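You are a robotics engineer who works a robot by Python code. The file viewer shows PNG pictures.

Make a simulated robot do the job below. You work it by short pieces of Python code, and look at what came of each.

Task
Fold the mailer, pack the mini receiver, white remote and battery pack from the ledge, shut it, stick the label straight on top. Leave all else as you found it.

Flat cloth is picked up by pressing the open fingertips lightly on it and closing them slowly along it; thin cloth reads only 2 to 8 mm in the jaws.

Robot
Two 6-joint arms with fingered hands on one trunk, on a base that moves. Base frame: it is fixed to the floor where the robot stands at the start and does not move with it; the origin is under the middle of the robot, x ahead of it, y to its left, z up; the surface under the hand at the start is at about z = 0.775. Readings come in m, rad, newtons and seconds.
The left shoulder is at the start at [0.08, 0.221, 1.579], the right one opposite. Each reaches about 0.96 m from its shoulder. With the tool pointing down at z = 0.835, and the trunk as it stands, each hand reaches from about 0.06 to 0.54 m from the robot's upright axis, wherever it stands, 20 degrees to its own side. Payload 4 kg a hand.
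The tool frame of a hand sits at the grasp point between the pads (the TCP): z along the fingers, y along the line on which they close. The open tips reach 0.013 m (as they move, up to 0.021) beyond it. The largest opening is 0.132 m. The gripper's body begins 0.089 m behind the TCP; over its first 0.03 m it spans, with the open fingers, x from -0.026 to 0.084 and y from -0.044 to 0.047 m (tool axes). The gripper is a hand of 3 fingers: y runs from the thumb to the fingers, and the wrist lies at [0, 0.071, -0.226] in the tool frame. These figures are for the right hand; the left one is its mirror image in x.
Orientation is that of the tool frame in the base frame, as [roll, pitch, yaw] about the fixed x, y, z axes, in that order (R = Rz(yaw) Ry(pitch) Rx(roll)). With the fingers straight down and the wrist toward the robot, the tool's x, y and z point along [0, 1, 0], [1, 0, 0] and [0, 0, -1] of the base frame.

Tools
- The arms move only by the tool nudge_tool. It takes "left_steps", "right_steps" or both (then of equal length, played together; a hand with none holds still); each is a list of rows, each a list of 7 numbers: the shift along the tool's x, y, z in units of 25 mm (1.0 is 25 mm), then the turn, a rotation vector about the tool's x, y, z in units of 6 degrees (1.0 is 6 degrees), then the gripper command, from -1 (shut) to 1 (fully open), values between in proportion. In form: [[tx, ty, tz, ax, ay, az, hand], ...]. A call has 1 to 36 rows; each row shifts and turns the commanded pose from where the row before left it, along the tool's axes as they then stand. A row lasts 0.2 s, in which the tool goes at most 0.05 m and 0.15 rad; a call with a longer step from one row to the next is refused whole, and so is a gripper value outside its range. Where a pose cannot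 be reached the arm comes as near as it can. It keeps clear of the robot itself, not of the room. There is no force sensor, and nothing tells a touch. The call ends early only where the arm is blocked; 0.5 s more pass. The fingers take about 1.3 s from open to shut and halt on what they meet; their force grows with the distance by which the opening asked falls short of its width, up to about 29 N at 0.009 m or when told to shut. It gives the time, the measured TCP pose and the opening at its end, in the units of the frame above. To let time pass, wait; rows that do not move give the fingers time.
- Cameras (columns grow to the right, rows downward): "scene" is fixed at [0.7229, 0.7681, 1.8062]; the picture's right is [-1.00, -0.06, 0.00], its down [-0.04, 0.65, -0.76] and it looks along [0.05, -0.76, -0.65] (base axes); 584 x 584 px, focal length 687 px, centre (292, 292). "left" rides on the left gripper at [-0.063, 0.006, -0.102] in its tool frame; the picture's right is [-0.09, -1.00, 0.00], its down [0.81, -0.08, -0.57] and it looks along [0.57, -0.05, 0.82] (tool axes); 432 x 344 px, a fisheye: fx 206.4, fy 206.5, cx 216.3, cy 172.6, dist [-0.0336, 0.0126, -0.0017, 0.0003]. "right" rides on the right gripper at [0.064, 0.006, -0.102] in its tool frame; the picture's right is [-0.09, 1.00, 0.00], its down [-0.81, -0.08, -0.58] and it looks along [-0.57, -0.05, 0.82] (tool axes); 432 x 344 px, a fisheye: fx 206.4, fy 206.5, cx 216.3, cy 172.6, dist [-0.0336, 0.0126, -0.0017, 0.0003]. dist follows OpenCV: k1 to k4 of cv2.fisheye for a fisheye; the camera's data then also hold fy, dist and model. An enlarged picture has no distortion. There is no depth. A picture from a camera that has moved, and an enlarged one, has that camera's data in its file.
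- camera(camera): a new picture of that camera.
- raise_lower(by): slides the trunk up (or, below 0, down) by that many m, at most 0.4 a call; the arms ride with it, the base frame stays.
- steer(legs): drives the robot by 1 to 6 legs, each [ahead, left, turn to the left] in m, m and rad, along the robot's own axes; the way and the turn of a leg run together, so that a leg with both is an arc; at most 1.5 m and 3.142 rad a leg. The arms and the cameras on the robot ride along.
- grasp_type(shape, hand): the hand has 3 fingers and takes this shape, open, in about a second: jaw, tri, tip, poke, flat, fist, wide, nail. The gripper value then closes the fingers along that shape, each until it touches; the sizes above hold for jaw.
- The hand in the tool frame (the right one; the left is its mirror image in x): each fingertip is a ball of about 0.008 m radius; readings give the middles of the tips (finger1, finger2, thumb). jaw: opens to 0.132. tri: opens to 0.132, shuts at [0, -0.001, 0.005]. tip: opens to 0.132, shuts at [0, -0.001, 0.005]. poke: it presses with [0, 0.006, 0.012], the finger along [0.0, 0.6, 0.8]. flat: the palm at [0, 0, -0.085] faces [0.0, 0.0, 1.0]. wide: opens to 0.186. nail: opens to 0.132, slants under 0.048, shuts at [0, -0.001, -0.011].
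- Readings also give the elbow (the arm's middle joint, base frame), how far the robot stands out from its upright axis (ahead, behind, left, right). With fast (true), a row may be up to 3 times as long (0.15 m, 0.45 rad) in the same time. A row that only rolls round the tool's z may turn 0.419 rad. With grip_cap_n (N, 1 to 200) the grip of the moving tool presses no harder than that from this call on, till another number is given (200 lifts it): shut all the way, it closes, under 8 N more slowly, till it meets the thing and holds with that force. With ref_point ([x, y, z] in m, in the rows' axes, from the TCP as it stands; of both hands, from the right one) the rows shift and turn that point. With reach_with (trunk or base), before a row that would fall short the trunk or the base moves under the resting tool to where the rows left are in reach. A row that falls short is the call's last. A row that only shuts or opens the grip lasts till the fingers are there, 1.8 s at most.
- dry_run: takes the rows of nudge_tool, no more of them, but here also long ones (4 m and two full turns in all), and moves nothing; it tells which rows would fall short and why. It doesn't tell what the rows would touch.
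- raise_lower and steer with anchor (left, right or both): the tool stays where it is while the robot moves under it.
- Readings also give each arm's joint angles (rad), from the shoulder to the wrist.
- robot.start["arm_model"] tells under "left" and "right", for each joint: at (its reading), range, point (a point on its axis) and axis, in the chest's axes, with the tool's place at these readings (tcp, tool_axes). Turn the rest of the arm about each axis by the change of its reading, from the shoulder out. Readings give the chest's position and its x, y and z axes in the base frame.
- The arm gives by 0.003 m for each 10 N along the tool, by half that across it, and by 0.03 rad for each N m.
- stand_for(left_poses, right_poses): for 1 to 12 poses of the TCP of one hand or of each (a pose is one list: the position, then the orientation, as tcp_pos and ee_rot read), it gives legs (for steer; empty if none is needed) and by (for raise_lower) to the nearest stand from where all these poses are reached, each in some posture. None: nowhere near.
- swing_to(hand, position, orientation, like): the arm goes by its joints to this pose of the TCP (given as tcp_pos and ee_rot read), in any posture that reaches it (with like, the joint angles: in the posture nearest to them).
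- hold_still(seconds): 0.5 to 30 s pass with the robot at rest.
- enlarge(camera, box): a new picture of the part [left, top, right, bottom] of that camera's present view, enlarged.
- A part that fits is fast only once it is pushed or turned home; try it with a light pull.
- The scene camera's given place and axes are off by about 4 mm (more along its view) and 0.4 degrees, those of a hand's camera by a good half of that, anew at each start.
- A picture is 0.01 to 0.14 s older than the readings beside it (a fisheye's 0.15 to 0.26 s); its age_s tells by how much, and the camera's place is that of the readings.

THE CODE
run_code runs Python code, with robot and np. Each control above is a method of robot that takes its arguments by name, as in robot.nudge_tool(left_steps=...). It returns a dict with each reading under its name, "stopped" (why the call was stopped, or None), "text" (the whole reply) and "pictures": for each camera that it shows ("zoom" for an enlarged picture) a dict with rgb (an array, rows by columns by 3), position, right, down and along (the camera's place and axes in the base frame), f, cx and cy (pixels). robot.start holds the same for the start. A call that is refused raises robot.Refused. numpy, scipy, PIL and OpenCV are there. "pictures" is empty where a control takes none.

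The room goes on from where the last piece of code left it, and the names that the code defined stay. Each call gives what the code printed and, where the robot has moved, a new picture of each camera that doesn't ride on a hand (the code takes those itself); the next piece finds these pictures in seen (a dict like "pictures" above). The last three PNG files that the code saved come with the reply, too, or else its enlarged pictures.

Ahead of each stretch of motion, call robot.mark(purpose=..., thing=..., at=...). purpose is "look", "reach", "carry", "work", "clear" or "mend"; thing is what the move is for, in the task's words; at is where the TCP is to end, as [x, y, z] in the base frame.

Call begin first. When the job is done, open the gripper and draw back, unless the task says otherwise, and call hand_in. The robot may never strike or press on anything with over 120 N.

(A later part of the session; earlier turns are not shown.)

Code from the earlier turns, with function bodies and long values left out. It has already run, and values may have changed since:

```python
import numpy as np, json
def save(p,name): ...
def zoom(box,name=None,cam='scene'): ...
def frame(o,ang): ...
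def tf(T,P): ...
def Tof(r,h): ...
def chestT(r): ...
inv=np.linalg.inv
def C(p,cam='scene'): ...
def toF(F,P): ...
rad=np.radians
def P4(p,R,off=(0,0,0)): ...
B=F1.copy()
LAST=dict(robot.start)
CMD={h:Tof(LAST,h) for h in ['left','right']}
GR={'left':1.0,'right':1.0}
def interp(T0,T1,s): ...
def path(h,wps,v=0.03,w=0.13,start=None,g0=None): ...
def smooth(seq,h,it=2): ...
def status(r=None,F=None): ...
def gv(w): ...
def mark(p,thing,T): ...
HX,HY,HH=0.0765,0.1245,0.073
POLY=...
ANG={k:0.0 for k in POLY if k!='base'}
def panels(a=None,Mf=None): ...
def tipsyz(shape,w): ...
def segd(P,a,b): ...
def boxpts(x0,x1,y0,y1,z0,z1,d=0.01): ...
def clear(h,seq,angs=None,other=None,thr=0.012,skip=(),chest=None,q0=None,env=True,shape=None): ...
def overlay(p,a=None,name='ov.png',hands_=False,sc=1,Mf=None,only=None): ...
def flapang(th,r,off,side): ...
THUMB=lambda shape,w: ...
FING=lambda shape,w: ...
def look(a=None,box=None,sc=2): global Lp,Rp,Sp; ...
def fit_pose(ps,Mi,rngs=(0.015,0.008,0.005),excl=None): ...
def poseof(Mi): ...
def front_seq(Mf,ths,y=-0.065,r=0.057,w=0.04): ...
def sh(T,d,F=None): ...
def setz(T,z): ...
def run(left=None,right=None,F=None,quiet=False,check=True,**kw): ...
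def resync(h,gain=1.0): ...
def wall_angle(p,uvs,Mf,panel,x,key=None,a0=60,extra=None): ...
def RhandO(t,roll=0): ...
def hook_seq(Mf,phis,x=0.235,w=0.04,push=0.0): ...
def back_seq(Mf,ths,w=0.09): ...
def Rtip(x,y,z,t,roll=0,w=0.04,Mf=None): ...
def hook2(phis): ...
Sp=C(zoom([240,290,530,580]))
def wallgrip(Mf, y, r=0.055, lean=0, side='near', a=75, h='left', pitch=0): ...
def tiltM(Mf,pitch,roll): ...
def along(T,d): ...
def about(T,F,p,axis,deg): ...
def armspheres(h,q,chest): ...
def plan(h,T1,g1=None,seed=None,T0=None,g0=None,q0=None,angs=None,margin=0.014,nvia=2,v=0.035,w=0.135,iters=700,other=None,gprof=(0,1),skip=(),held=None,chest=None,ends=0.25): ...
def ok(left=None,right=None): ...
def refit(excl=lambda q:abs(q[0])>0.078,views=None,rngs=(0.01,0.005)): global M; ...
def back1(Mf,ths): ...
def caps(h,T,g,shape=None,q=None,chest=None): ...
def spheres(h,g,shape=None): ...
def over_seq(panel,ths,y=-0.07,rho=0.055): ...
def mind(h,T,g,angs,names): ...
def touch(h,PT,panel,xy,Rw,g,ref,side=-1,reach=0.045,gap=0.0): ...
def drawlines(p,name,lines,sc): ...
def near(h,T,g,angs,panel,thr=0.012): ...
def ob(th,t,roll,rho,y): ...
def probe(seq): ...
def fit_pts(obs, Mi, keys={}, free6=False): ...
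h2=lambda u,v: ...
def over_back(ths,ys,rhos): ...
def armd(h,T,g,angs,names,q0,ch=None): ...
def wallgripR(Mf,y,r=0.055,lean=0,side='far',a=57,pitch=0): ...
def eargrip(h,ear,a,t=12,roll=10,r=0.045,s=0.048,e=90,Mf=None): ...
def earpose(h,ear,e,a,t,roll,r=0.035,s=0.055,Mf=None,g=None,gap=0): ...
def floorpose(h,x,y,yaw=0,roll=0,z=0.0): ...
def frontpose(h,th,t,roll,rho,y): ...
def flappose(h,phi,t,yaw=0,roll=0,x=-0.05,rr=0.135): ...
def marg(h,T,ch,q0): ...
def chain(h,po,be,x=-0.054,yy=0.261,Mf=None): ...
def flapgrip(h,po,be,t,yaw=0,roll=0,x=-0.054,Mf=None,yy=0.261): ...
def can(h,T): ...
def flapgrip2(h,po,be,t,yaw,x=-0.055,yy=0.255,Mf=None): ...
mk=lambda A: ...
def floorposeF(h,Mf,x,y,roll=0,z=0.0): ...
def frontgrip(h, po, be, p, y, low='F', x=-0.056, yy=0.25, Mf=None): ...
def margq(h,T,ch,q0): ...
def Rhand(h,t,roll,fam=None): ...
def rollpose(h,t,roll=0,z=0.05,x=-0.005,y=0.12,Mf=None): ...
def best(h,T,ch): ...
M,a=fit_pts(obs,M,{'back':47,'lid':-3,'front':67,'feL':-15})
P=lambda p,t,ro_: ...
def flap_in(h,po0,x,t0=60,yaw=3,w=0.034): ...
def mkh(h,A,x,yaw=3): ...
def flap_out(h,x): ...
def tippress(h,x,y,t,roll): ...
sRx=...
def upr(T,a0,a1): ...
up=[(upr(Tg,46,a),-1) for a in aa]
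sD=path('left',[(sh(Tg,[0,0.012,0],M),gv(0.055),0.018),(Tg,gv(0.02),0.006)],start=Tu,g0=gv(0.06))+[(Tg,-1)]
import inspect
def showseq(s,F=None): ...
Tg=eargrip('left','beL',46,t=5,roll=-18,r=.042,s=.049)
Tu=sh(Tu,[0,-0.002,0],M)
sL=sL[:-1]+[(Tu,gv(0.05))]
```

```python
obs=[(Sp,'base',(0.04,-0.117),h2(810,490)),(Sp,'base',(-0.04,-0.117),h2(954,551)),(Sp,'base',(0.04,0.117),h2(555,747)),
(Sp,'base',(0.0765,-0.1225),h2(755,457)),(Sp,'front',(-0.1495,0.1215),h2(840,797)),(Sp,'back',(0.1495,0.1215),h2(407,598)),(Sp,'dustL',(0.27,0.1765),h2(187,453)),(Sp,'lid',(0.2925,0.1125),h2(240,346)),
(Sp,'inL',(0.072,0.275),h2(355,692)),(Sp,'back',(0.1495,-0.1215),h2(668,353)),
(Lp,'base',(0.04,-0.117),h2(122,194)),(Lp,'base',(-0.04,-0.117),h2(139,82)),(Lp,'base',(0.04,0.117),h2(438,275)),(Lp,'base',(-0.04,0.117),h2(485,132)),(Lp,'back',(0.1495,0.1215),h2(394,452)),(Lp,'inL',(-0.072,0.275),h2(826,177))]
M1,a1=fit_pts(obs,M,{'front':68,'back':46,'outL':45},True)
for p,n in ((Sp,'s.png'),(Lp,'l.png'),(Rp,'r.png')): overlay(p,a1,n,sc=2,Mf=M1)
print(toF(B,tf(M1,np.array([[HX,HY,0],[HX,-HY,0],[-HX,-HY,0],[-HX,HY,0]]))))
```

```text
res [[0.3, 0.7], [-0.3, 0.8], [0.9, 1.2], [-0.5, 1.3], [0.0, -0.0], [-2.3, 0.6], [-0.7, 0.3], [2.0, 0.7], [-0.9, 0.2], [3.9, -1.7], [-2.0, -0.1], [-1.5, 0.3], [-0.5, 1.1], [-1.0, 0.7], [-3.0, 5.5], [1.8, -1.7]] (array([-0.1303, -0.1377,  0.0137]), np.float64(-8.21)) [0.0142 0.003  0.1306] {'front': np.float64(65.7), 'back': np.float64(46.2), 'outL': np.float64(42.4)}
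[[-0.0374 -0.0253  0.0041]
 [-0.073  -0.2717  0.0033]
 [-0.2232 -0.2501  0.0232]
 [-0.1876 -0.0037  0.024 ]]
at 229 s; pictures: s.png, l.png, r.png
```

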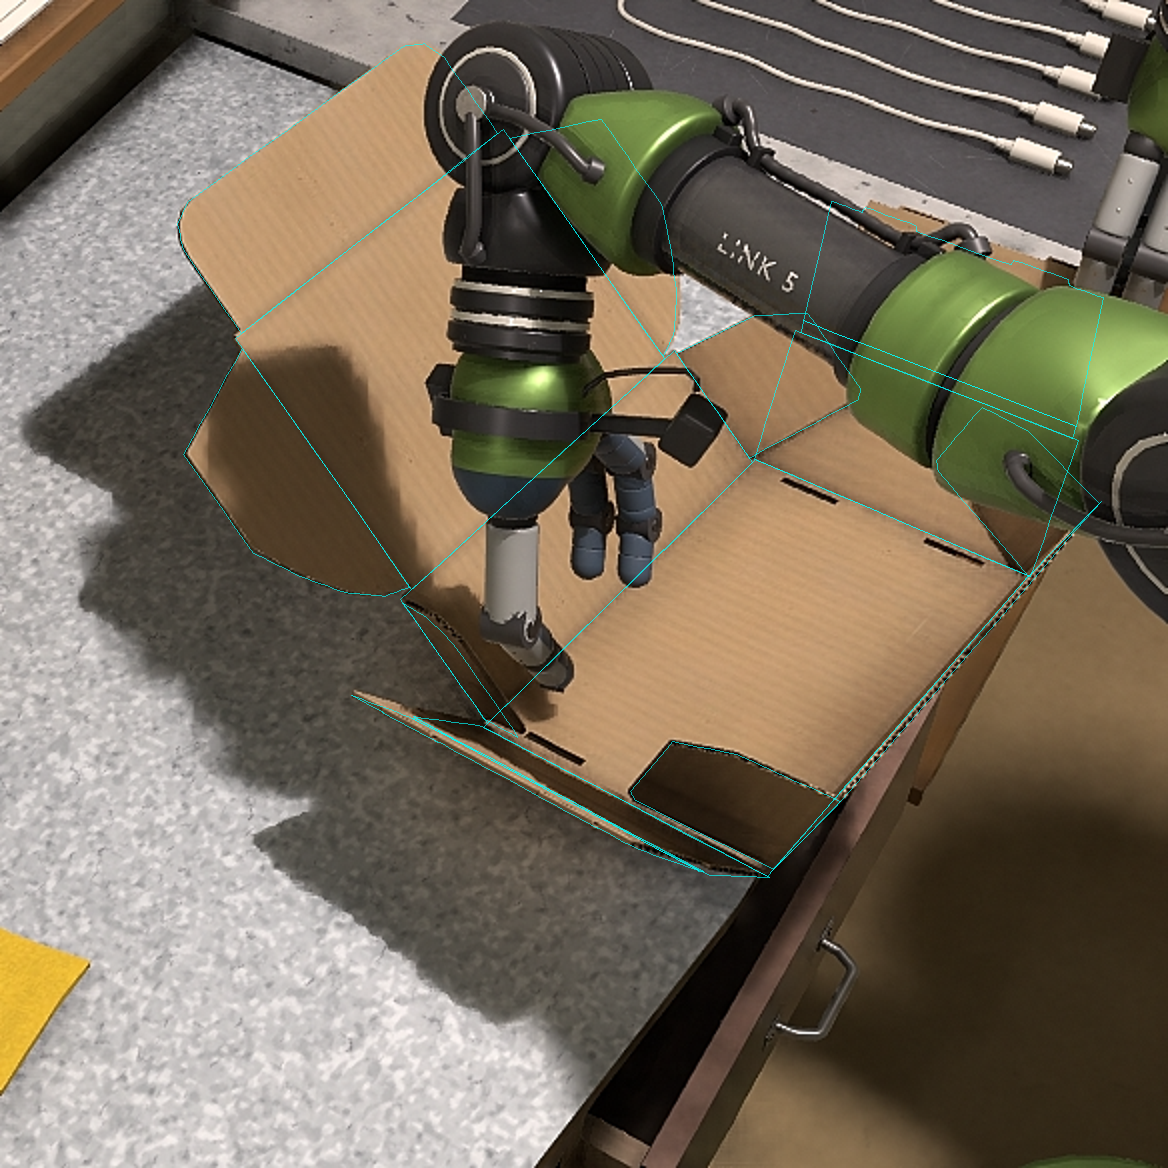

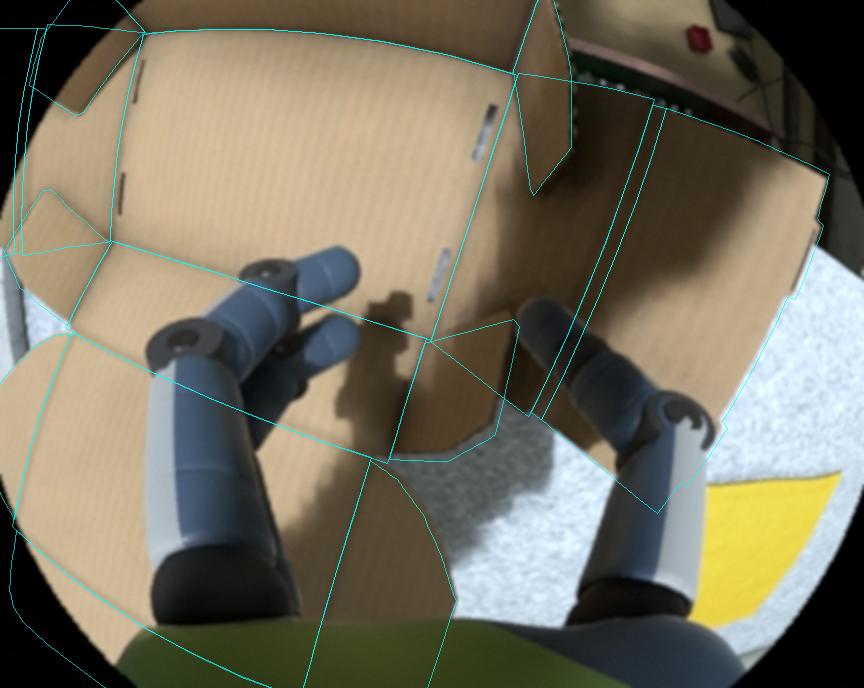

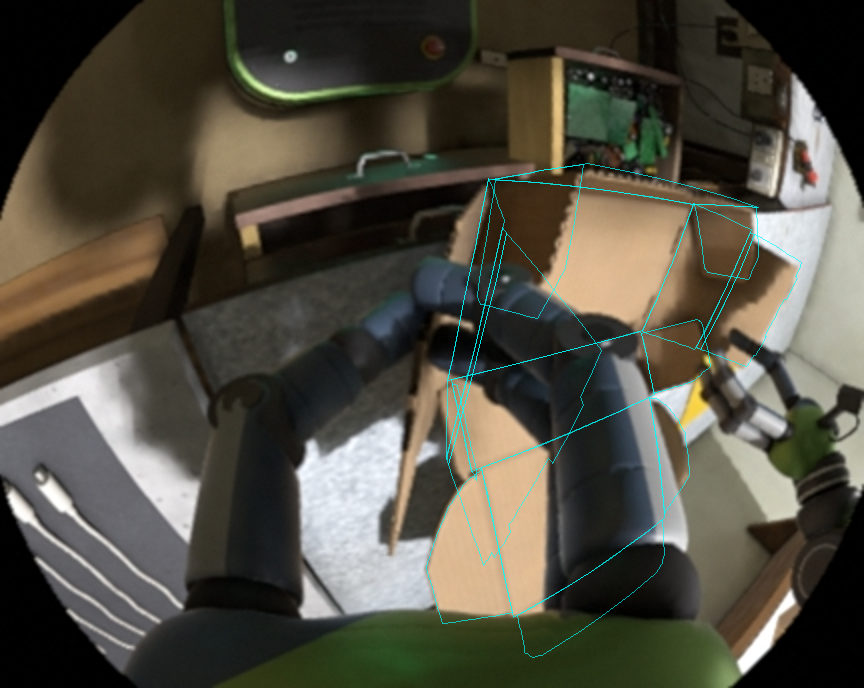

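```python
obs+= [(Lp,'beL',(0.132,0.1935),h2(492,425)),(Lp,'beL',(0.082,0.192),h2(510,312)),(Lp,'beL',(0.1445,0.169),h2(445,450)),(Sp,'beL',(0.082,0.192),h2(522,731)),
 (Rp,'inR',(0.072,-0.275),h2(392,553)),(Sp,'inR',(0.072,-0.275),h2(869,202))]
M1,a1=fit_pts(obs,M,{'front':68,'back':46,'outL':45,'beL':65,'outR':48,'inR':3},True)
TR=Tof(LAST,'right');print('right pinch in M1',toF(M1,tf(TR,[0,0,0.004])), 'in flap',toF(panels(a1,M1)['inR'],tf(TR,[0,0,0.004])))
print([ (w,np.round(tipsyz('jaw',w),4).tolist()) for w in (0,0.01,0.03,0.06,0.09)])
```

```text
res [[0.3, 0.6], [-0.2, 0.4], [1.0, 2.1], [-0.5, 1.2], [-0.4, 0.5], [-1.6, 1.4], [0.9, 1.0], [3.7, 0.9], [-0.7, 0.2], [4.6, -1.9], [-2.1, -0.1], [-1.8, 0.2], [-0.2, 0.8], [-0.8, 0.6], [-2.2, 4.8], [1.6, -1.8], [-1.1, 0.5], [0.9, 1.5], [-0.6, 2.8], [1.9, 0.7], [-0.3, 0.8], [-0.4, 0.6]] (array([-0.1304, -0.1375,  0.0137]), np.float64(-8.18)) [ 0.0142 -0.0021  0.1343] {'front': np.float64(65.7), 'back': np.float64(47.5), 'outL': np.float64(43.0), 'beL': np.float64(62.7), 'outR': np.float64(40.1), 'inR': np.float64(12.5)}
right pinch in M1 [-0.0642 -0.2103  0.1002] in flap [-0.0642 -0.2587  0.0015]
[(0, [[0.008, 0.005], [-0.0095, 0.0043]]), (0.01, [[0.013, 0.005], [-0.0145, 0.0043]]), (0.03, [[0.023, 0.005], [-0.0245, 0.0043]]), (0.06, [[0.038, 0.005], [-0.0395, 0.0043]]), (0.09, [[0.053, 0.005], [-0.0545, 0.0043]])]
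at 229 s; pictures: none, as the robot has not moved
```

```python
def Mat(x,y,yaw): 
    T=B@frame([x,y],rad(yaw));T[2,3]=M[2,3];return T
print(poseof(M),poseof(Mat(-0.1565,-0.1623,2.2)))
def dirs(a): a=rad(a);return np.array([np.cos(a),np.sin(a)]),np.array([np.sin(a),-np.cos(a)])   # (u,z): along, outer normal
def rolljaw(h,phi,beta,d,r=None,w=None,t=None,x0=-0.01,roll=5,Mf=None,sq=0.0):
    Mf=M if Mf is None else Mf;sy=1 if h=='left' else -1
    c=np.array([HY,0.]);e1,n1=dirs(phi);S1=c+0.0735*e1;S2=S1+0.0065*dirs(phi+beta/2)[0];e2,n2=dirs(phi+beta)
    Fc=S2+d*e2+0.0095*n2
    if r is not None:
        Tc=c+r*e1+0.0095*n1;D=Fc-Tc;w=np.linalg.norm(D)-0.0175;t=np.degrees(np.arctan2(D[1],-D[0]))
    T=Mf@P4([x0,sy*Fc[0],Fc[1]],Rhand(h,t,roll),[0,w/2+0.008,0.005])
    return T,gv(max(w-sq,0)),t,w
ROLL=[(46,6,.04,None,.03,50),(62,22,.045,None,.045,50),(74,45,.05,None,.058,50),(86,62,.055,.058),(90,85,.052,.056),(90,110,.05,.052),(90,135,.048,.045),(90,160,.046,.036),(90,180,.045,.03)]
ch=chestT(LAST)
for c in [(-0.13,-0.14,-8),(-0.13,-0.145,-3),(-0.13,-0.15,0),(-0.11,-0.15,0),(-0.10,-0.16,0)]:
    Mc=Mat(*c);print(c)
    T90=eargrip('left','beL',90,t=5,roll=26,r=.042,s=.049,Mf=Mc);print(' L ear',marg('left',T90,ch,LAST['left_joint angles']),can('left',T90))
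    for h in ('right','left'):
        print(' ',h,[(marg(h,rolljaw(h,*a,Mf=Mc)[0],ch,LAST[h+'_joint angles']),can(h,rolljaw(h,*a,Mf=Mc)[0])) for a in ROLL[::2]])
print([(round(rolljaw('right',*a)[2]),round(rolljaw('right',*a)[3],3)) for a in ROLL])
```

```text
(array([-0.1565, -0.1623, -0.0005]), np.float64(2.2)) (array([-0.1565, -0.1623, -0.0005]), np.float64(2.2))
(-0.13, -0.14, -8)
 L ear 0.74(J6) ok
  right [('0.65(J6)', 'ok'), ('0.61(J6)', 'ok'), ('0.51(J6)', 'ok'), ('0.24(J6)', 'ok'), ('0.21(J6)', 'ok')]
  left [('0.62(J6)', 'ok'), ('0.55(J6)', 'ok'), ('0.57(J6)', 'ok'), ('0.41(J6)', 'ok'), ('0.39(J6)', 'ok')]
(-0.13, -0.145, -3)
 L ear 0.65(J6) ok
  right [('0.63(J6)', 'ok'), ('0.58(J6)', 'ok'), ('0.53(J6)', 'ok'), ('0.30(J6)', 'ok'), ('0.28(J6)', 'ok')]
  left [('0.62(J6)', 'ok'), ('0.57(J6)', 'ok'), ('0.55(J6)', 'ok'), ('0.35(J6)', 'ok'), ('0.33(J6)', 'ok')]
(-0.13, -0.15, 0)
 L ear 0.60(J6) ok
  right [('0.62(J6)', 'ok'), ('0.57(J6)', 'ok'), ('0.55(J6)', 'ok'), ('0.34(J6)', 'ok'), ('0.32(J6)', 'ok')]
  left [('0.63(J6)', 'ok'), ('0.59(J6)', 'ok'), ('0.53(J6)', 'ok'), ('0.31(J6)', 'ok'), ('0.28(J6)', 'ok')]
(-0.11, -0.15, 0)
 L ear 0.62(J6) ok
  right [('0.62(J6)', 'ok'), ('0.57(J6)', 'ok'), ('0.55(J6)', 'ok'), ('0.36(J6)', 'ok'), ('0.34(J6)', 'ok')]
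  left [('0.64(J6)', 'ok'), ('0.59(J6)', 'ok'), ('0.53(J6)', 'ok'), ('0.32(J6)', 'ok'), ('0.31(J6)', 'ok')]
(-0.1, -0.16, 0)
 L ear 0.61(J6) ok
  right [('0.63(J6)', 'ok'), ('0.57(J6)', 'ok'), ('0.55(J6)', 'ok'), ('0.38(J6)', 'ok'), ('0.36(J6)', 'ok')]
  left [('0.64(J6)', 'ok'), ('0.59(J6)', 'ok'), ('0.53(J6)', 'ok'), ('0.32(J6)', 'ok'), ('0.31(J6)', 'ok')]
[(50, 0.03), (50, 0.045), (50, 0.058), (48, np.float64(0.062)), (29, np.float64(0.057)), (15, np.float64(0.05)), (4, np.float64(0.039)), (-2, np.float64(0.023)), (-3, np.float64(0.008))]
at 229 s; pictures: scene
```

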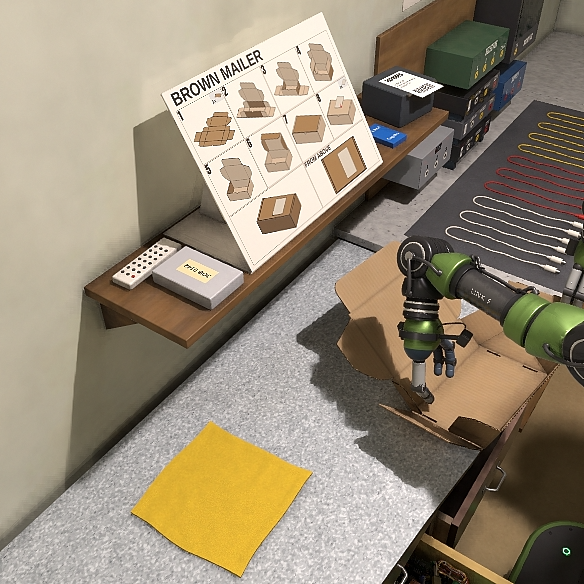

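```python
Mold=M.copy();M=M1.copy();ANG.update({k:float(v) for k,v in a1.items()});ANG['spR']=3;ANG['inR']=10
Tg=eargrip('left','beL',47,t=5,roll=-18,r=.042,s=.049)
Ta=sh(Tg,[0,0.011,0],M)
Tu=along(Ta,-0.04)
sD=path('left',[(Tu,gv(0.05)),(Ta,gv(0.048),0.018)],v=0.025)
sD=smooth(sD[:-1]+[sD[-1]],'left',1)
sD+=[(sh(Tg,[0,0.006,0],M),gv(0.033)),(sh(Tg,[0,0.001,0],M),gv(0.016)),(Tg,-1),(Tg,-1)]
showseq([(CMD['left'],GR['left'])]+sD)
for T,g in sD: print({k:round(v*1000) for k,v in mind('left',T,g,None,['beL','outL','inL','back','lid','dustL']).items()})
ok(left=sD)
```

```text
0 [0.0246 0.1231 0.1058] z [-0.16 -0.14 -0.98] y [ 0.19 -0.98  0.11] w 0.050
1 [0.044  0.1275 0.1058] z [-0.21 -0.12 -0.97] y [ 0.14 -0.99  0.1 ] w 0.050
2 [0.0634 0.1319 0.1058] z [-0.26 -0.11 -0.96] y [ 0.08 -0.99  0.09] w 0.050
3 [0.077  0.1349 0.1027] z [-0.3  -0.09 -0.95] y [ 0.04 -1.    0.08] w 0.050
4 [0.0787 0.1352 0.0932] z [-0.31 -0.09 -0.95] y [ 0.03 -1.    0.08] w 0.049
5 [0.0746 0.134  0.0806] z [-0.31 -0.09 -0.95] y [ 0.03 -1.    0.08] w 0.049
6 [0.0705 0.1328 0.0679] z [-0.31 -0.09 -0.95] y [ 0.03 -1.    0.08] w 0.048
7 [0.0705 0.1278 0.0679] z [-0.31 -0.09 -0.95] y [ 0.03 -1.    0.08] w 0.033
8 [0.0705 0.1228 0.0679] z [-0.31 -0.09 -0.95] y [ 0.03 -1.    0.08] w 0.016
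9 [0.0705 0.1218 0.0679] z [-0.31 -0.09 -0.95] y [ 0.03 -1.    0.08] w 0.000
10 [0.0705 0.1218 0.0679] z [-0.31 -0.09 -0.95] y [ 0.03 -1.    0.08] w 0.000
{'beL': 23, 'outL': 38, 'inL': 34, 'back': 71, 'lid': 72, 'dustL': 75, 'table': 96}
{'beL': 12, 'outL': 37, 'inL': 30, 'back': 58, 'lid': 58, 'dustL': 60, 'table': 93}
{'beL': 12, 'outL': 34, 'inL': 26, 'back': 47, 'lid': 47, 'dustL': 49, 'table': 88}
{'beL': 9, 'outL': 24, 'inL': 20, 'back': 40, 'lid': 40, 'dustL': 43, 'table': 78}
{'beL': 9, 'outL': 13, 'inL': 13, 'back': 34, 'lid': 38, 'dustL': 39, 'table': 66}
{'beL': 10, 'outL': 5, 'inL': 10, 'back': 29, 'lid': 36, 'dustL': 40, 'table': 54}
{'beL': -1, 'outL': 14, 'inL': 19, 'back': 28, 'lid': 36, 'dustL': 39, 'table': 54}
{'beL': -6, 'outL': 24, 'inL': 27, 'back': 28, 'lid': 36, 'dustL': 39, 'table': 53}
{'beL': -7, 'outL': 31, 'inL': 31, 'back': 28, 'lid': 36, 'dustL': 38, 'table': 52}
{'beL': -7, 'outL': 31, 'inL': 31, 'back': 28, 'lid': 36, 'dustL': 38, 'table': 52}
['every row is in reach']
at 229 s; pictures: scene
```

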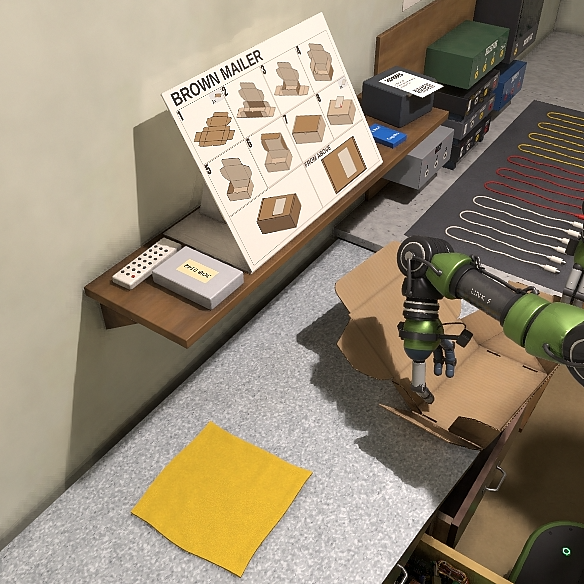

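```python
mark('reach','mailer: left back ear',Tg)
run(left=sD,F=M,grip_cap_n=18)
ANG['beL']=90
look(ANG,box=[330,230,584,524])
```

```text
left tcp [0.0701 0.1203 0.0686] meas-cmd(mm) [-0.4 -1.5  0.7] ang 0.11 w 0.0004 tips [[0.0572, 0.1145, 0.0677], [0.0807, 0.1128, 0.0604], [0.0692, 0.1277, 0.0652]]
right tcp [-0.0642 -0.2118  0.1039] meas-cmd(mm) [-0.9 -2.2  2. ] ang 0.35 w 0.0009 tips [[-0.0763, -0.2087, 0.0996], [-0.0543, -0.2017, 0.1059], [-0.0623, -0.2159, 0.099]]
stopped None clock 232.5
chest tilt [-0.002   0.0005]
at 232 s; pictures: scene, s.png, l.png, r.png
```

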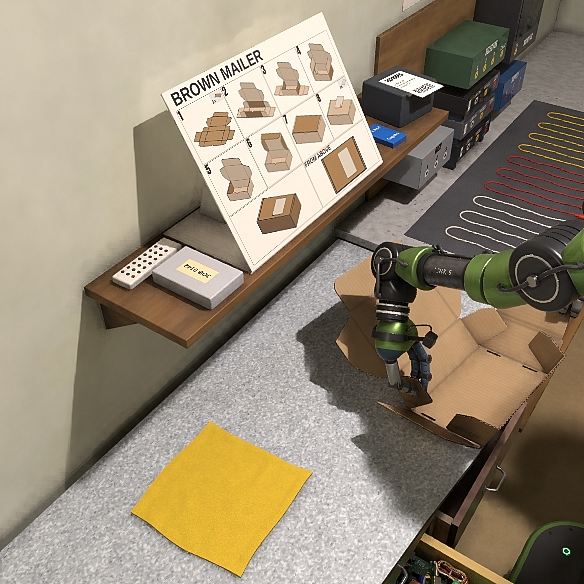

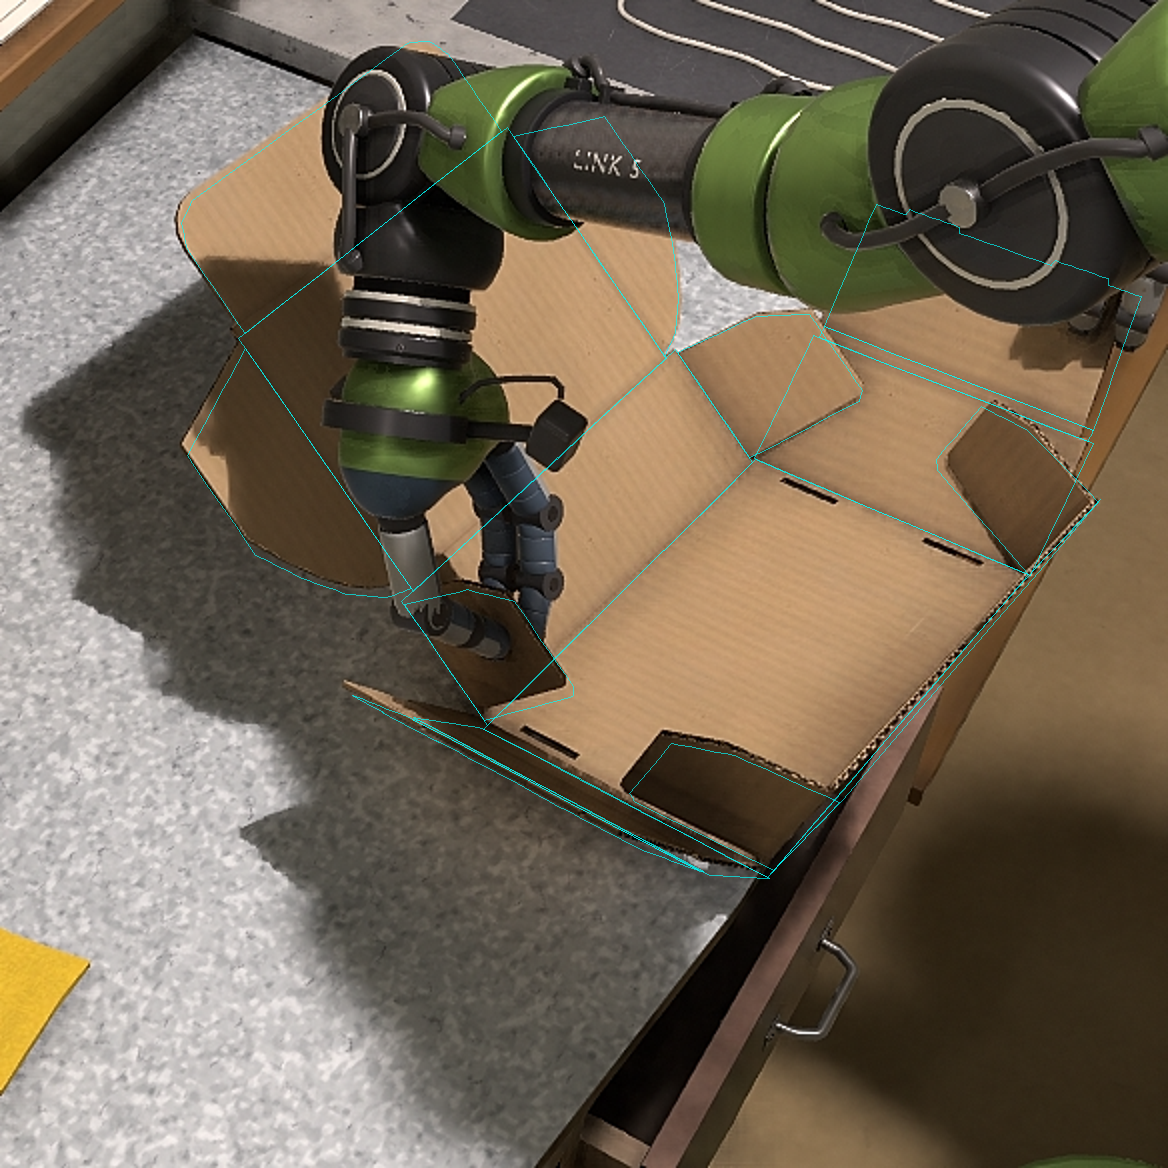

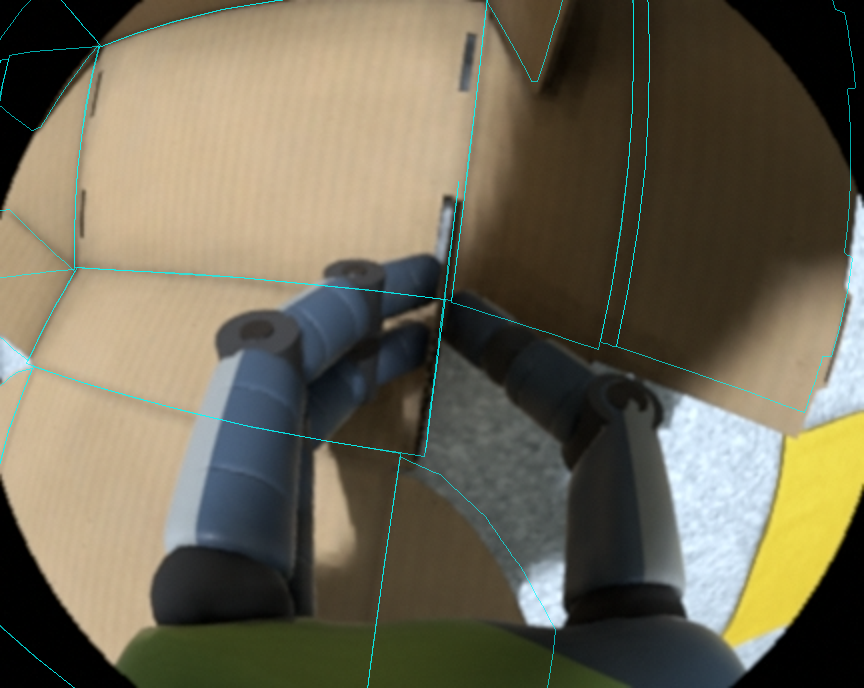

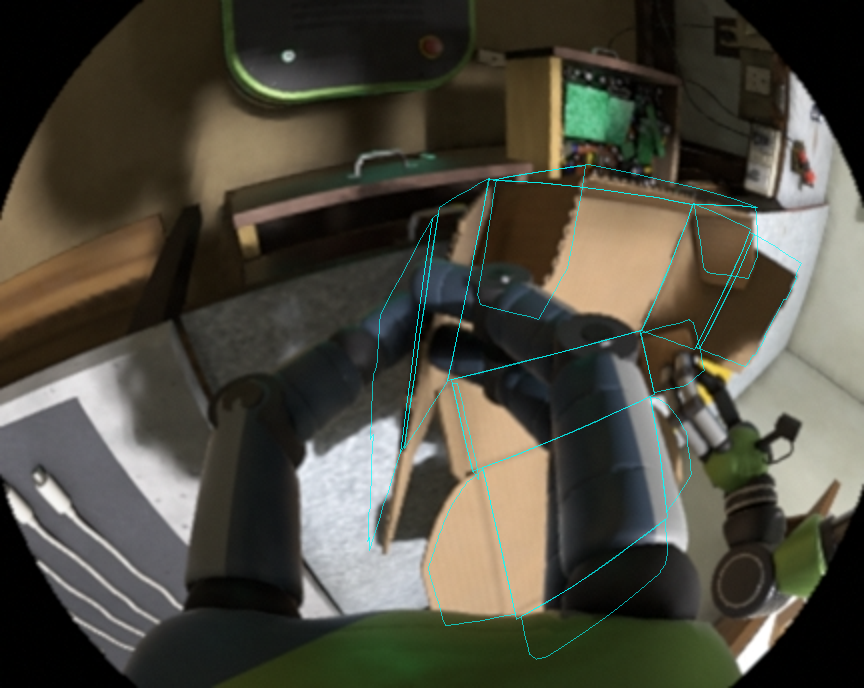

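```python
obs=[(Sp,'base',(0.04,-0.117),h2(810,490)),(Sp,'base',(-0.04,-0.117),h2(953,551)),(Sp,'base',(0.04,0.117),h2(550,742)),
(Sp,'base',(0.0765,-0.1225),h2(754,457)),(Sp,'front',(-0.1495,0.1215),h2(832,788)),(Sp,'dustL',(0.27,0.1765),h2(181,444)),(Sp,'lid',(0.2925,0.1125),h2(235,338)),
(Sp,'inL',(0.072,0.275),h2(344,682)),(Sp,'beL',(0.081,0.192),h2(566,684)),
(Lp,'base',(0.04,-0.117),h2(82,213)),(Lp,'base',(-0.04,-0.117),h2(96,94)),(Lp,'base',(-0.04,0.117),h2(468,62)),(Lp,'inL',(0.072,0.275),h2(796,437)),(Lp,'beL',(0.081,0.192),h2(455,198)),(Rp,'inR',(0.072,-0.275),h2(386,553))]
M1,a1=fit_pts(obs,M,{'front':66,'back':47,'outL':43,'beL':88,'outR':40},True)
M=M1.copy();ANG.update({k:float(v) for k,v in a1.items()})
TL=Tof(LAST,'left');print('left pinch in ear',toF(panels()['beL'],tf(TL,[0,0,0.004])),'right',toF(M,tf(Tof(LAST,'right'),[0,0,0.004])))
M2=Mat(-0.09,-0.138,0)
a0=ANG['back'];TL0=CMD['left'].copy();TR0=CMD['right'].copy()
relL=inv(panels({'back':a0})['back'])@TL0;relR=inv(M)@TR0
SL=[];SR=[];AS=[]
for s,a in [(0.15,a0+1),(0.38,a0+3),(0.62,a0+7),(0.84,a0+13),(0.97,68),(1,76),(1,84),(1,90)]:
    Mi=interp(M,M2,s);SL.append((panels({'back':a},Mi)['back']@relL,-1));SR.append((Mi@relR,-1))
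    print(toF(B,tf(Mi,np.array([[HX,HY,0],[HX,-HY,0],[-HX,-HY,0],[-HX,HY,0]])))[:,2].round(4))
showseq(SL,M2);showseq(SR,M2)
ok(left=SL,right=SR)
```

```text
res [[0.2, 0.6], [-0.5, 0.7], [0.2, 0.4], [0.2, 1.2], [-0.8, 1.0], [-0.1, -0.0], [2.8, 0.9], [-0.6, -0.2], [-0.6, -1.3], [-1.3, 0.5], [-1.3, 0.6], [-2.1, -0.8], [0.4, 0.1], [0.1, -0.2], [-0.2, 1.2]] (array([-0.1279, -0.1382,  0.014 ]), np.float64(-9.1)) [0.0004 0.0128 0.0059] {'front': np.float64(65.1), 'back': np.float64(46.0), 'outL': np.float64(42.1), 'beL': np.float64(87.9), 'outR': np.float64(44.4)}
left pinch in ear [0.1132 0.1741 0.0012] right [-0.0638 -0.2094  0.102 ]
[0.006  0.0039 0.022  0.0242]
[0.0084 0.0064 0.0197 0.0216]
[0.0107 0.0092 0.0173 0.0188]
[0.0127 0.012  0.0154 0.0161]
[0.0138 0.0136 0.0143 0.0144]
[0.014 0.014 0.014 0.014]
[0.014 0.014 0.014 0.014]
[0.014 0.014 0.014 0.014]
0 [0.0557 0.1126 0.0588] z [-0.4  -0.04 -0.91] y [-0.08 -0.99  0.08] w 0.000
1 [0.056  0.1162 0.0607] z [-0.34 -0.06 -0.94] y [-0.05 -0.99  0.09] w 0.000
2 [0.054  0.1198 0.0618] z [-0.24 -0.08 -0.97] y [-0.02 -1.    0.09] w 0.000
3 [0.0495 0.1226 0.0611] z [-0.1  -0.1  -0.99] y [-0.  -1.   0.1] w 0.000
4 [0.0414 0.1239 0.0571] z [ 0.07 -0.1  -0.99] y [-0.   -0.99  0.1 ] w 0.000
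5 [0.0341 0.1242 0.0518] z [ 0.21 -0.1  -0.97] y [-0.01 -0.99  0.1 ] w 0.000
6 [0.0273 0.1242 0.0454] z [ 0.35 -0.1  -0.93] y [-0.03 -0.99  0.1 ] w 0.000
7 [0.0229 0.1242 0.04  ] z [ 0.44 -0.1  -0.89] y [-0.04 -0.99  0.1 ] w 0.000
0 [-0.1106 -0.2013  0.1085] z [-0.01  0.45 -0.89] y [-0.06  0.89  0.45] w 0.000
1 [-0.0979 -0.2035  0.1069] z [ 0.    0.45 -0.89] y [-0.11  0.89  0.44] w 0.000
2 [-0.0845 -0.2057  0.1055] z [ 0.02  0.44 -0.9 ] y [-0.16  0.89  0.43] w 0.000
3 [-0.0722 -0.2076  0.1043] z [ 0.03  0.44 -0.9 ] y [-0.2   0.88  0.43] w 0.000
4 [-0.0648 -0.2087  0.1036] z [ 0.03  0.44 -0.9 ] y [-0.23  0.88  0.42] w 0.000
5 [-0.0631 -0.2089  0.1035] z [ 0.04  0.44 -0.9 ] y [-0.24  0.88  0.42] w 0.000
6 [-0.0631 -0.2089  0.1035] z [ 0.04  0.44 -0.9 ] y [-0.24  0.88  0.42] w 0.000
7 [-0.0631 -0.2089  0.1035] z [ 0.04  0.44 -0.9 ] y [-0.24  0.88  0.42] w 0.000
['every row is in reach']
at 232 s; pictures: scene
```

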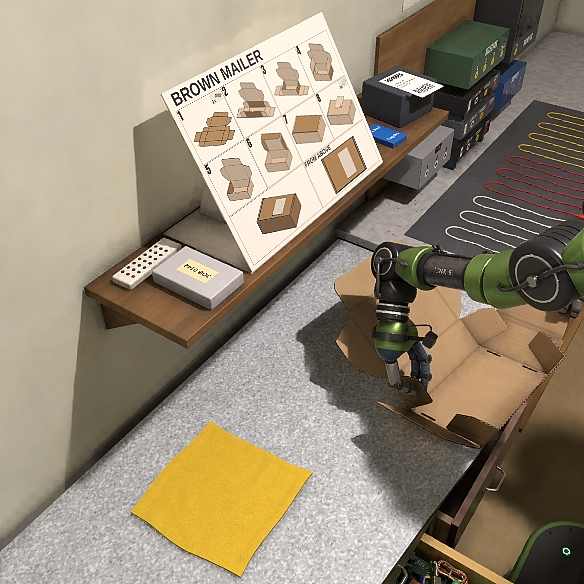

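```python
Z0=Mold[2,3]
def Mat(x,y,yaw): 
    T=B@frame([x,y],rad(yaw));T[2,3]=Z0;return T
M2=Mat(-0.09,-0.138,0)
SL=[];SR=[]
for s,a,dz in [(0.15,a0+1,0.0008),(0.38,a0+3,0.002),(0.62,a0+6,0.003),(0.84,a0+11,0.004),(0.97,65,0.004),(1,73,0.003),(1,81,0.002),(1,87,0.001),(1,90,0.0)]:
    Mi=sh(interp(M,M2,s),[0,0,dz]);SL.append((panels({'back':a},Mi)['back']@relL,-1));SR.append((Mi@relR,-1))
    print(toF(B,tf(Mi,np.array([[HX,HY,0],[HX,-HY,0],[-HX,-HY,0],[-HX,HY,0]])))[:,2].round(4))
if ok(left=SL,right=SR):
    mark('work','mailer: raise the back wall',SL[-1][0])
    run(left=SL,right=SR,F=M2)
    M=M2.copy();ANG['back']=90
    look(ANG,box=[330,230,584,524])
```

```text
[0.0046 0.0025 0.0207 0.0228]
[0.0048 0.0029 0.0161 0.0181]
[0.0047 0.0032 0.0113 0.0128]
[0.0045 0.0038 0.0072 0.0079]
[0.0037 0.0035 0.0042 0.0043]
[0.0025 0.0025 0.0025 0.0025]
[0.0015 0.0015 0.0015 0.0015]
[0.0005 0.0005 0.0005 0.0005]
[-0.0005 -0.0005 -0.0005 -0.0005]
['every row is in reach']
Traceback (most recent call last):
  File "code156", line 11, in <module>
    run(left=SL,right=SR,F=M2)
    ~~~^^^^^^^^^^^^^^^^^^^^^^^
  File "code36", line 11, in run
    if np.linalg.norm(rr[:,:3],axis=1).max()>2 or np.linalg.norm(rr[:,3:6],axis=1).max()>1.43: raise RuntimeError('step too long %s %s %s'%(h,np.linalg.norm(rr[:,:3],axis=1).round(1),np.linalg.norm(rr[:,3:6],axis=1).round(1)))
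                                                                                               ^^^^^^^^^^^^^^^^^^^^^^^^^^^^^^^^^^^^^^^^^^^^^^^^^^^^^^^^^^^^^^^^^^^^^^^^^^^^^^^^^^^^^^^^^^^^^^^^^^^^^^^^^^^^^^^^^^^^^^^^^^^^^^^^^^^
RuntimeError: step too long left [0.1 0.1 0.2 0.2 0.4 0.4 0.4 0.3 0.2] [0.4 0.7 0.9 1.2 1.5 1.4 1.3 1.  0.5]
at 232 s; pictures: scene
```

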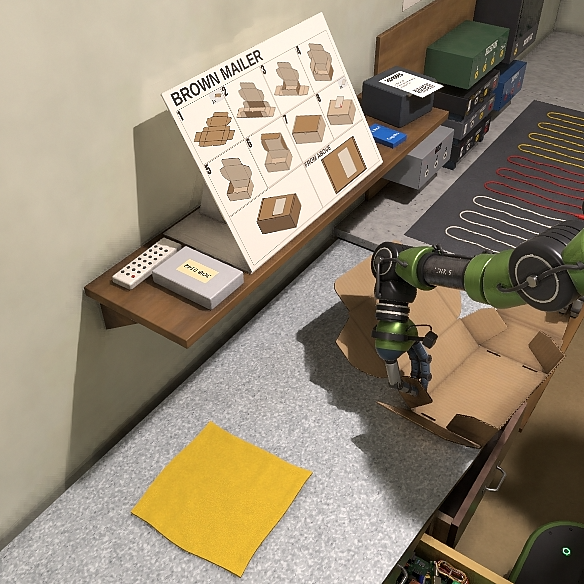

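```python
SL=[];SR=[]
for s,a,dz in [(0.15,a0+1,0.0008),(0.38,a0+3,0.002),(0.62,a0+6,0.003),(0.84,a0+11,0.004),(0.97,63.5,0.004),(1,71,0.003),(1,78.5,0.002),(1,85.5,0.001),(1,90,0.0)]:
    Mi=sh(interp(M,M2,s),[0,0,dz]);SL.append((panels({'back':a},Mi)['back']@relL,-1));SR.append((Mi@relR,-1))
mark('work','mailer: raise the back wall',SL[-1][0])
run(left=SL,right=SR,F=M2)
M=M2.copy();ANG['back']=90
look(ANG,box=[330,230,584,524])
```

```text
left tcp [0.0218 0.1216 0.0447] meas-cmd(mm) [-1.1 -2.5  4.7] ang 0.36 w 0.0003 tips [[0.0127, 0.1152, 0.0365], [0.0351, 0.1142, 0.0464], [0.0235, 0.129, 0.0415]]
right tcp [-0.063  -0.2116  0.105 ] meas-cmd(mm) [ 0.1 -2.7  1.5] ang 0.51 w 0.0009 tips [[-0.0751, -0.2088, 0.1005], [-0.0532, -0.2013, 0.1069], [-0.0616, -0.2166, 0.1]]
stopped None clock 234.8
chest tilt [-0.0004  0.0006]
at 235 s; pictures: scene, s.png, l.png, r.png
```

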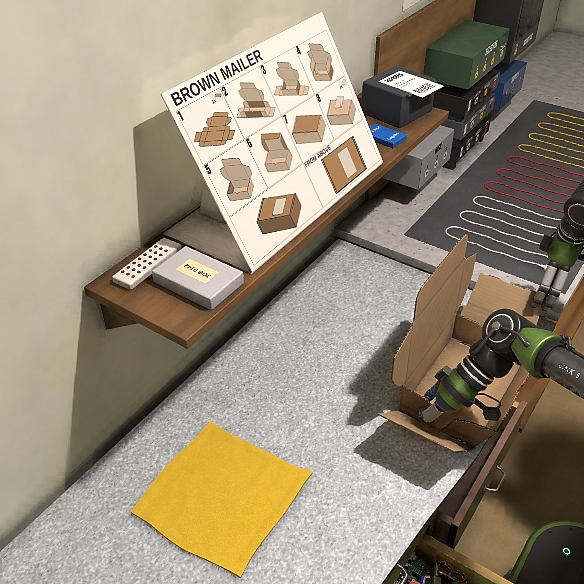

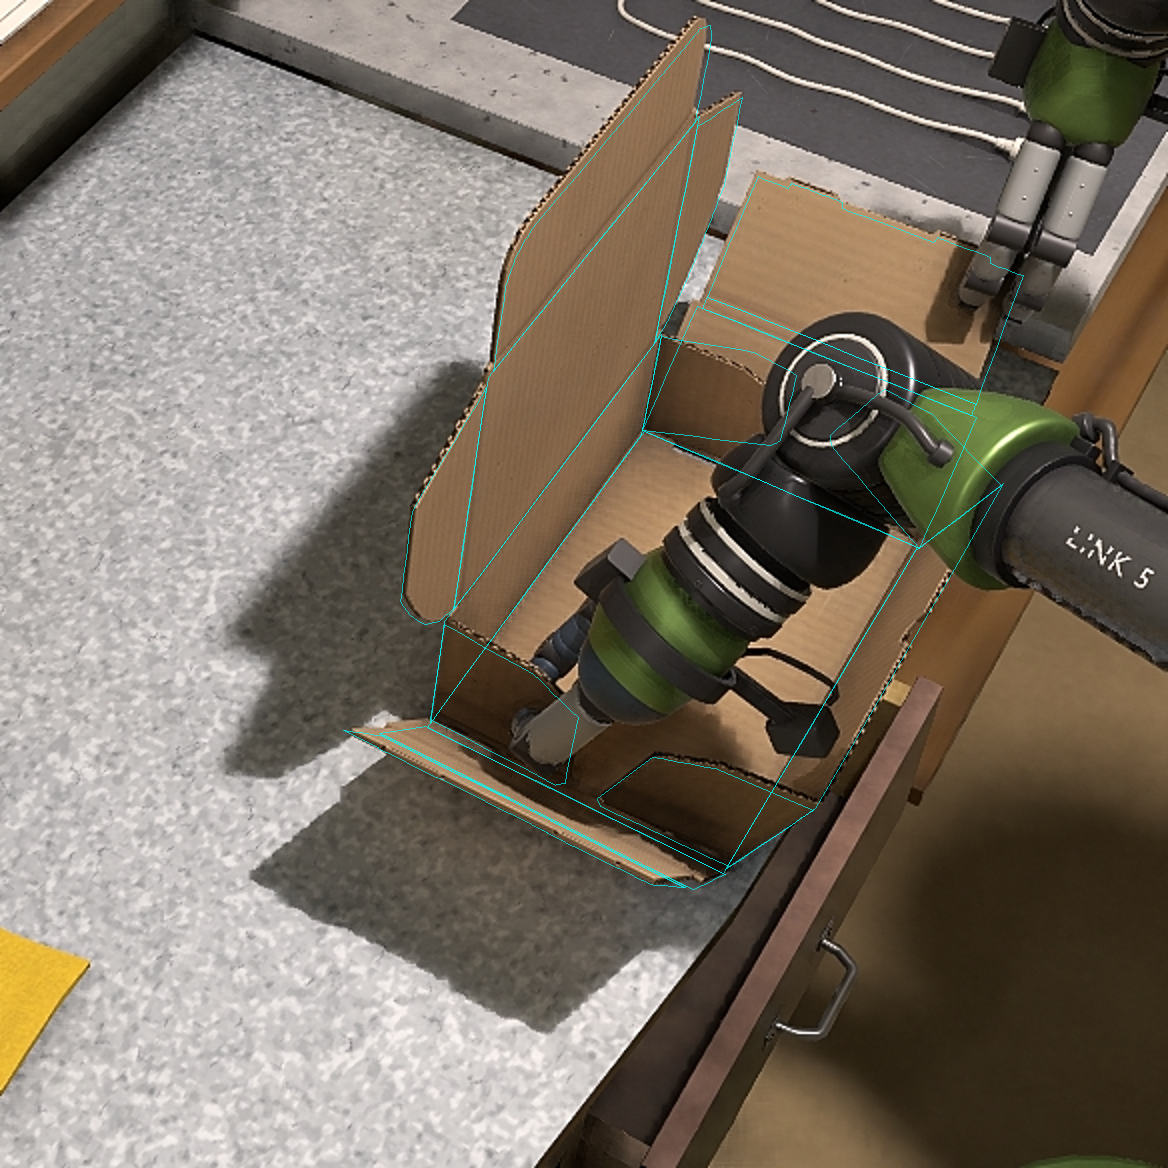

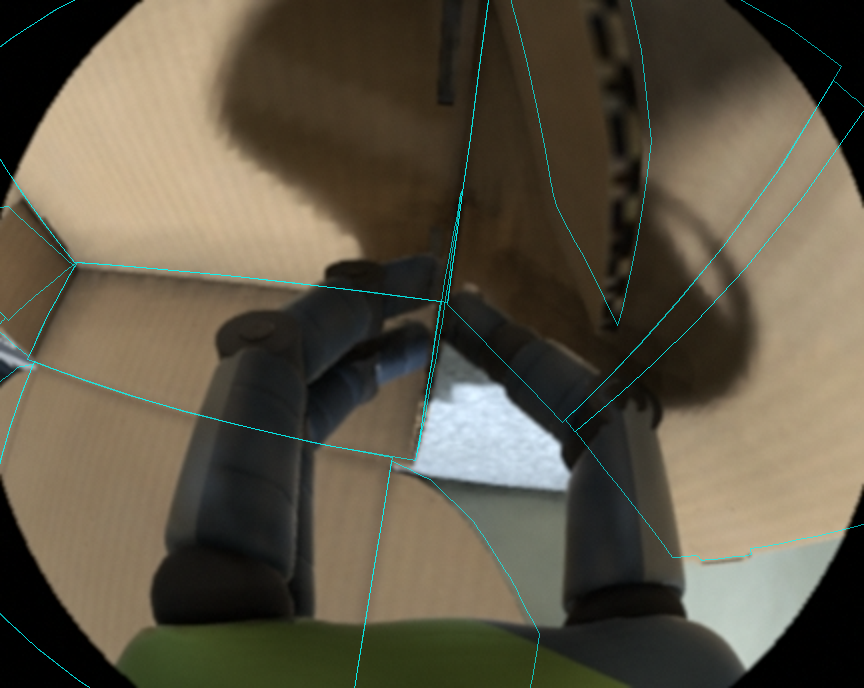

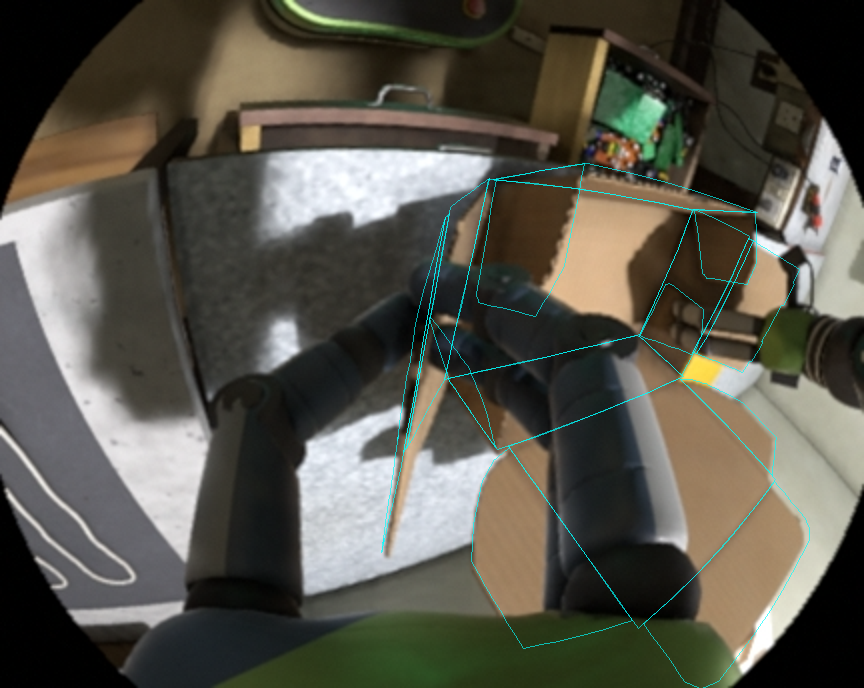

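```python
Z1=C(zoom([440,270,540,380]));overlay(Z1,{'beR':88},'z1.png',sc=2)
Z2=C(zoom([385,350,515,470]));overlay(Z2,{'beR':88},'z2.png',sc=2)
Z3=C(zoom([385,220,505,400]));overlay(Z3,{'beR':88},'z3.png',sc=2)
```

```text
at 235 s; pictures: z1.png, z2.png, z3.png
```

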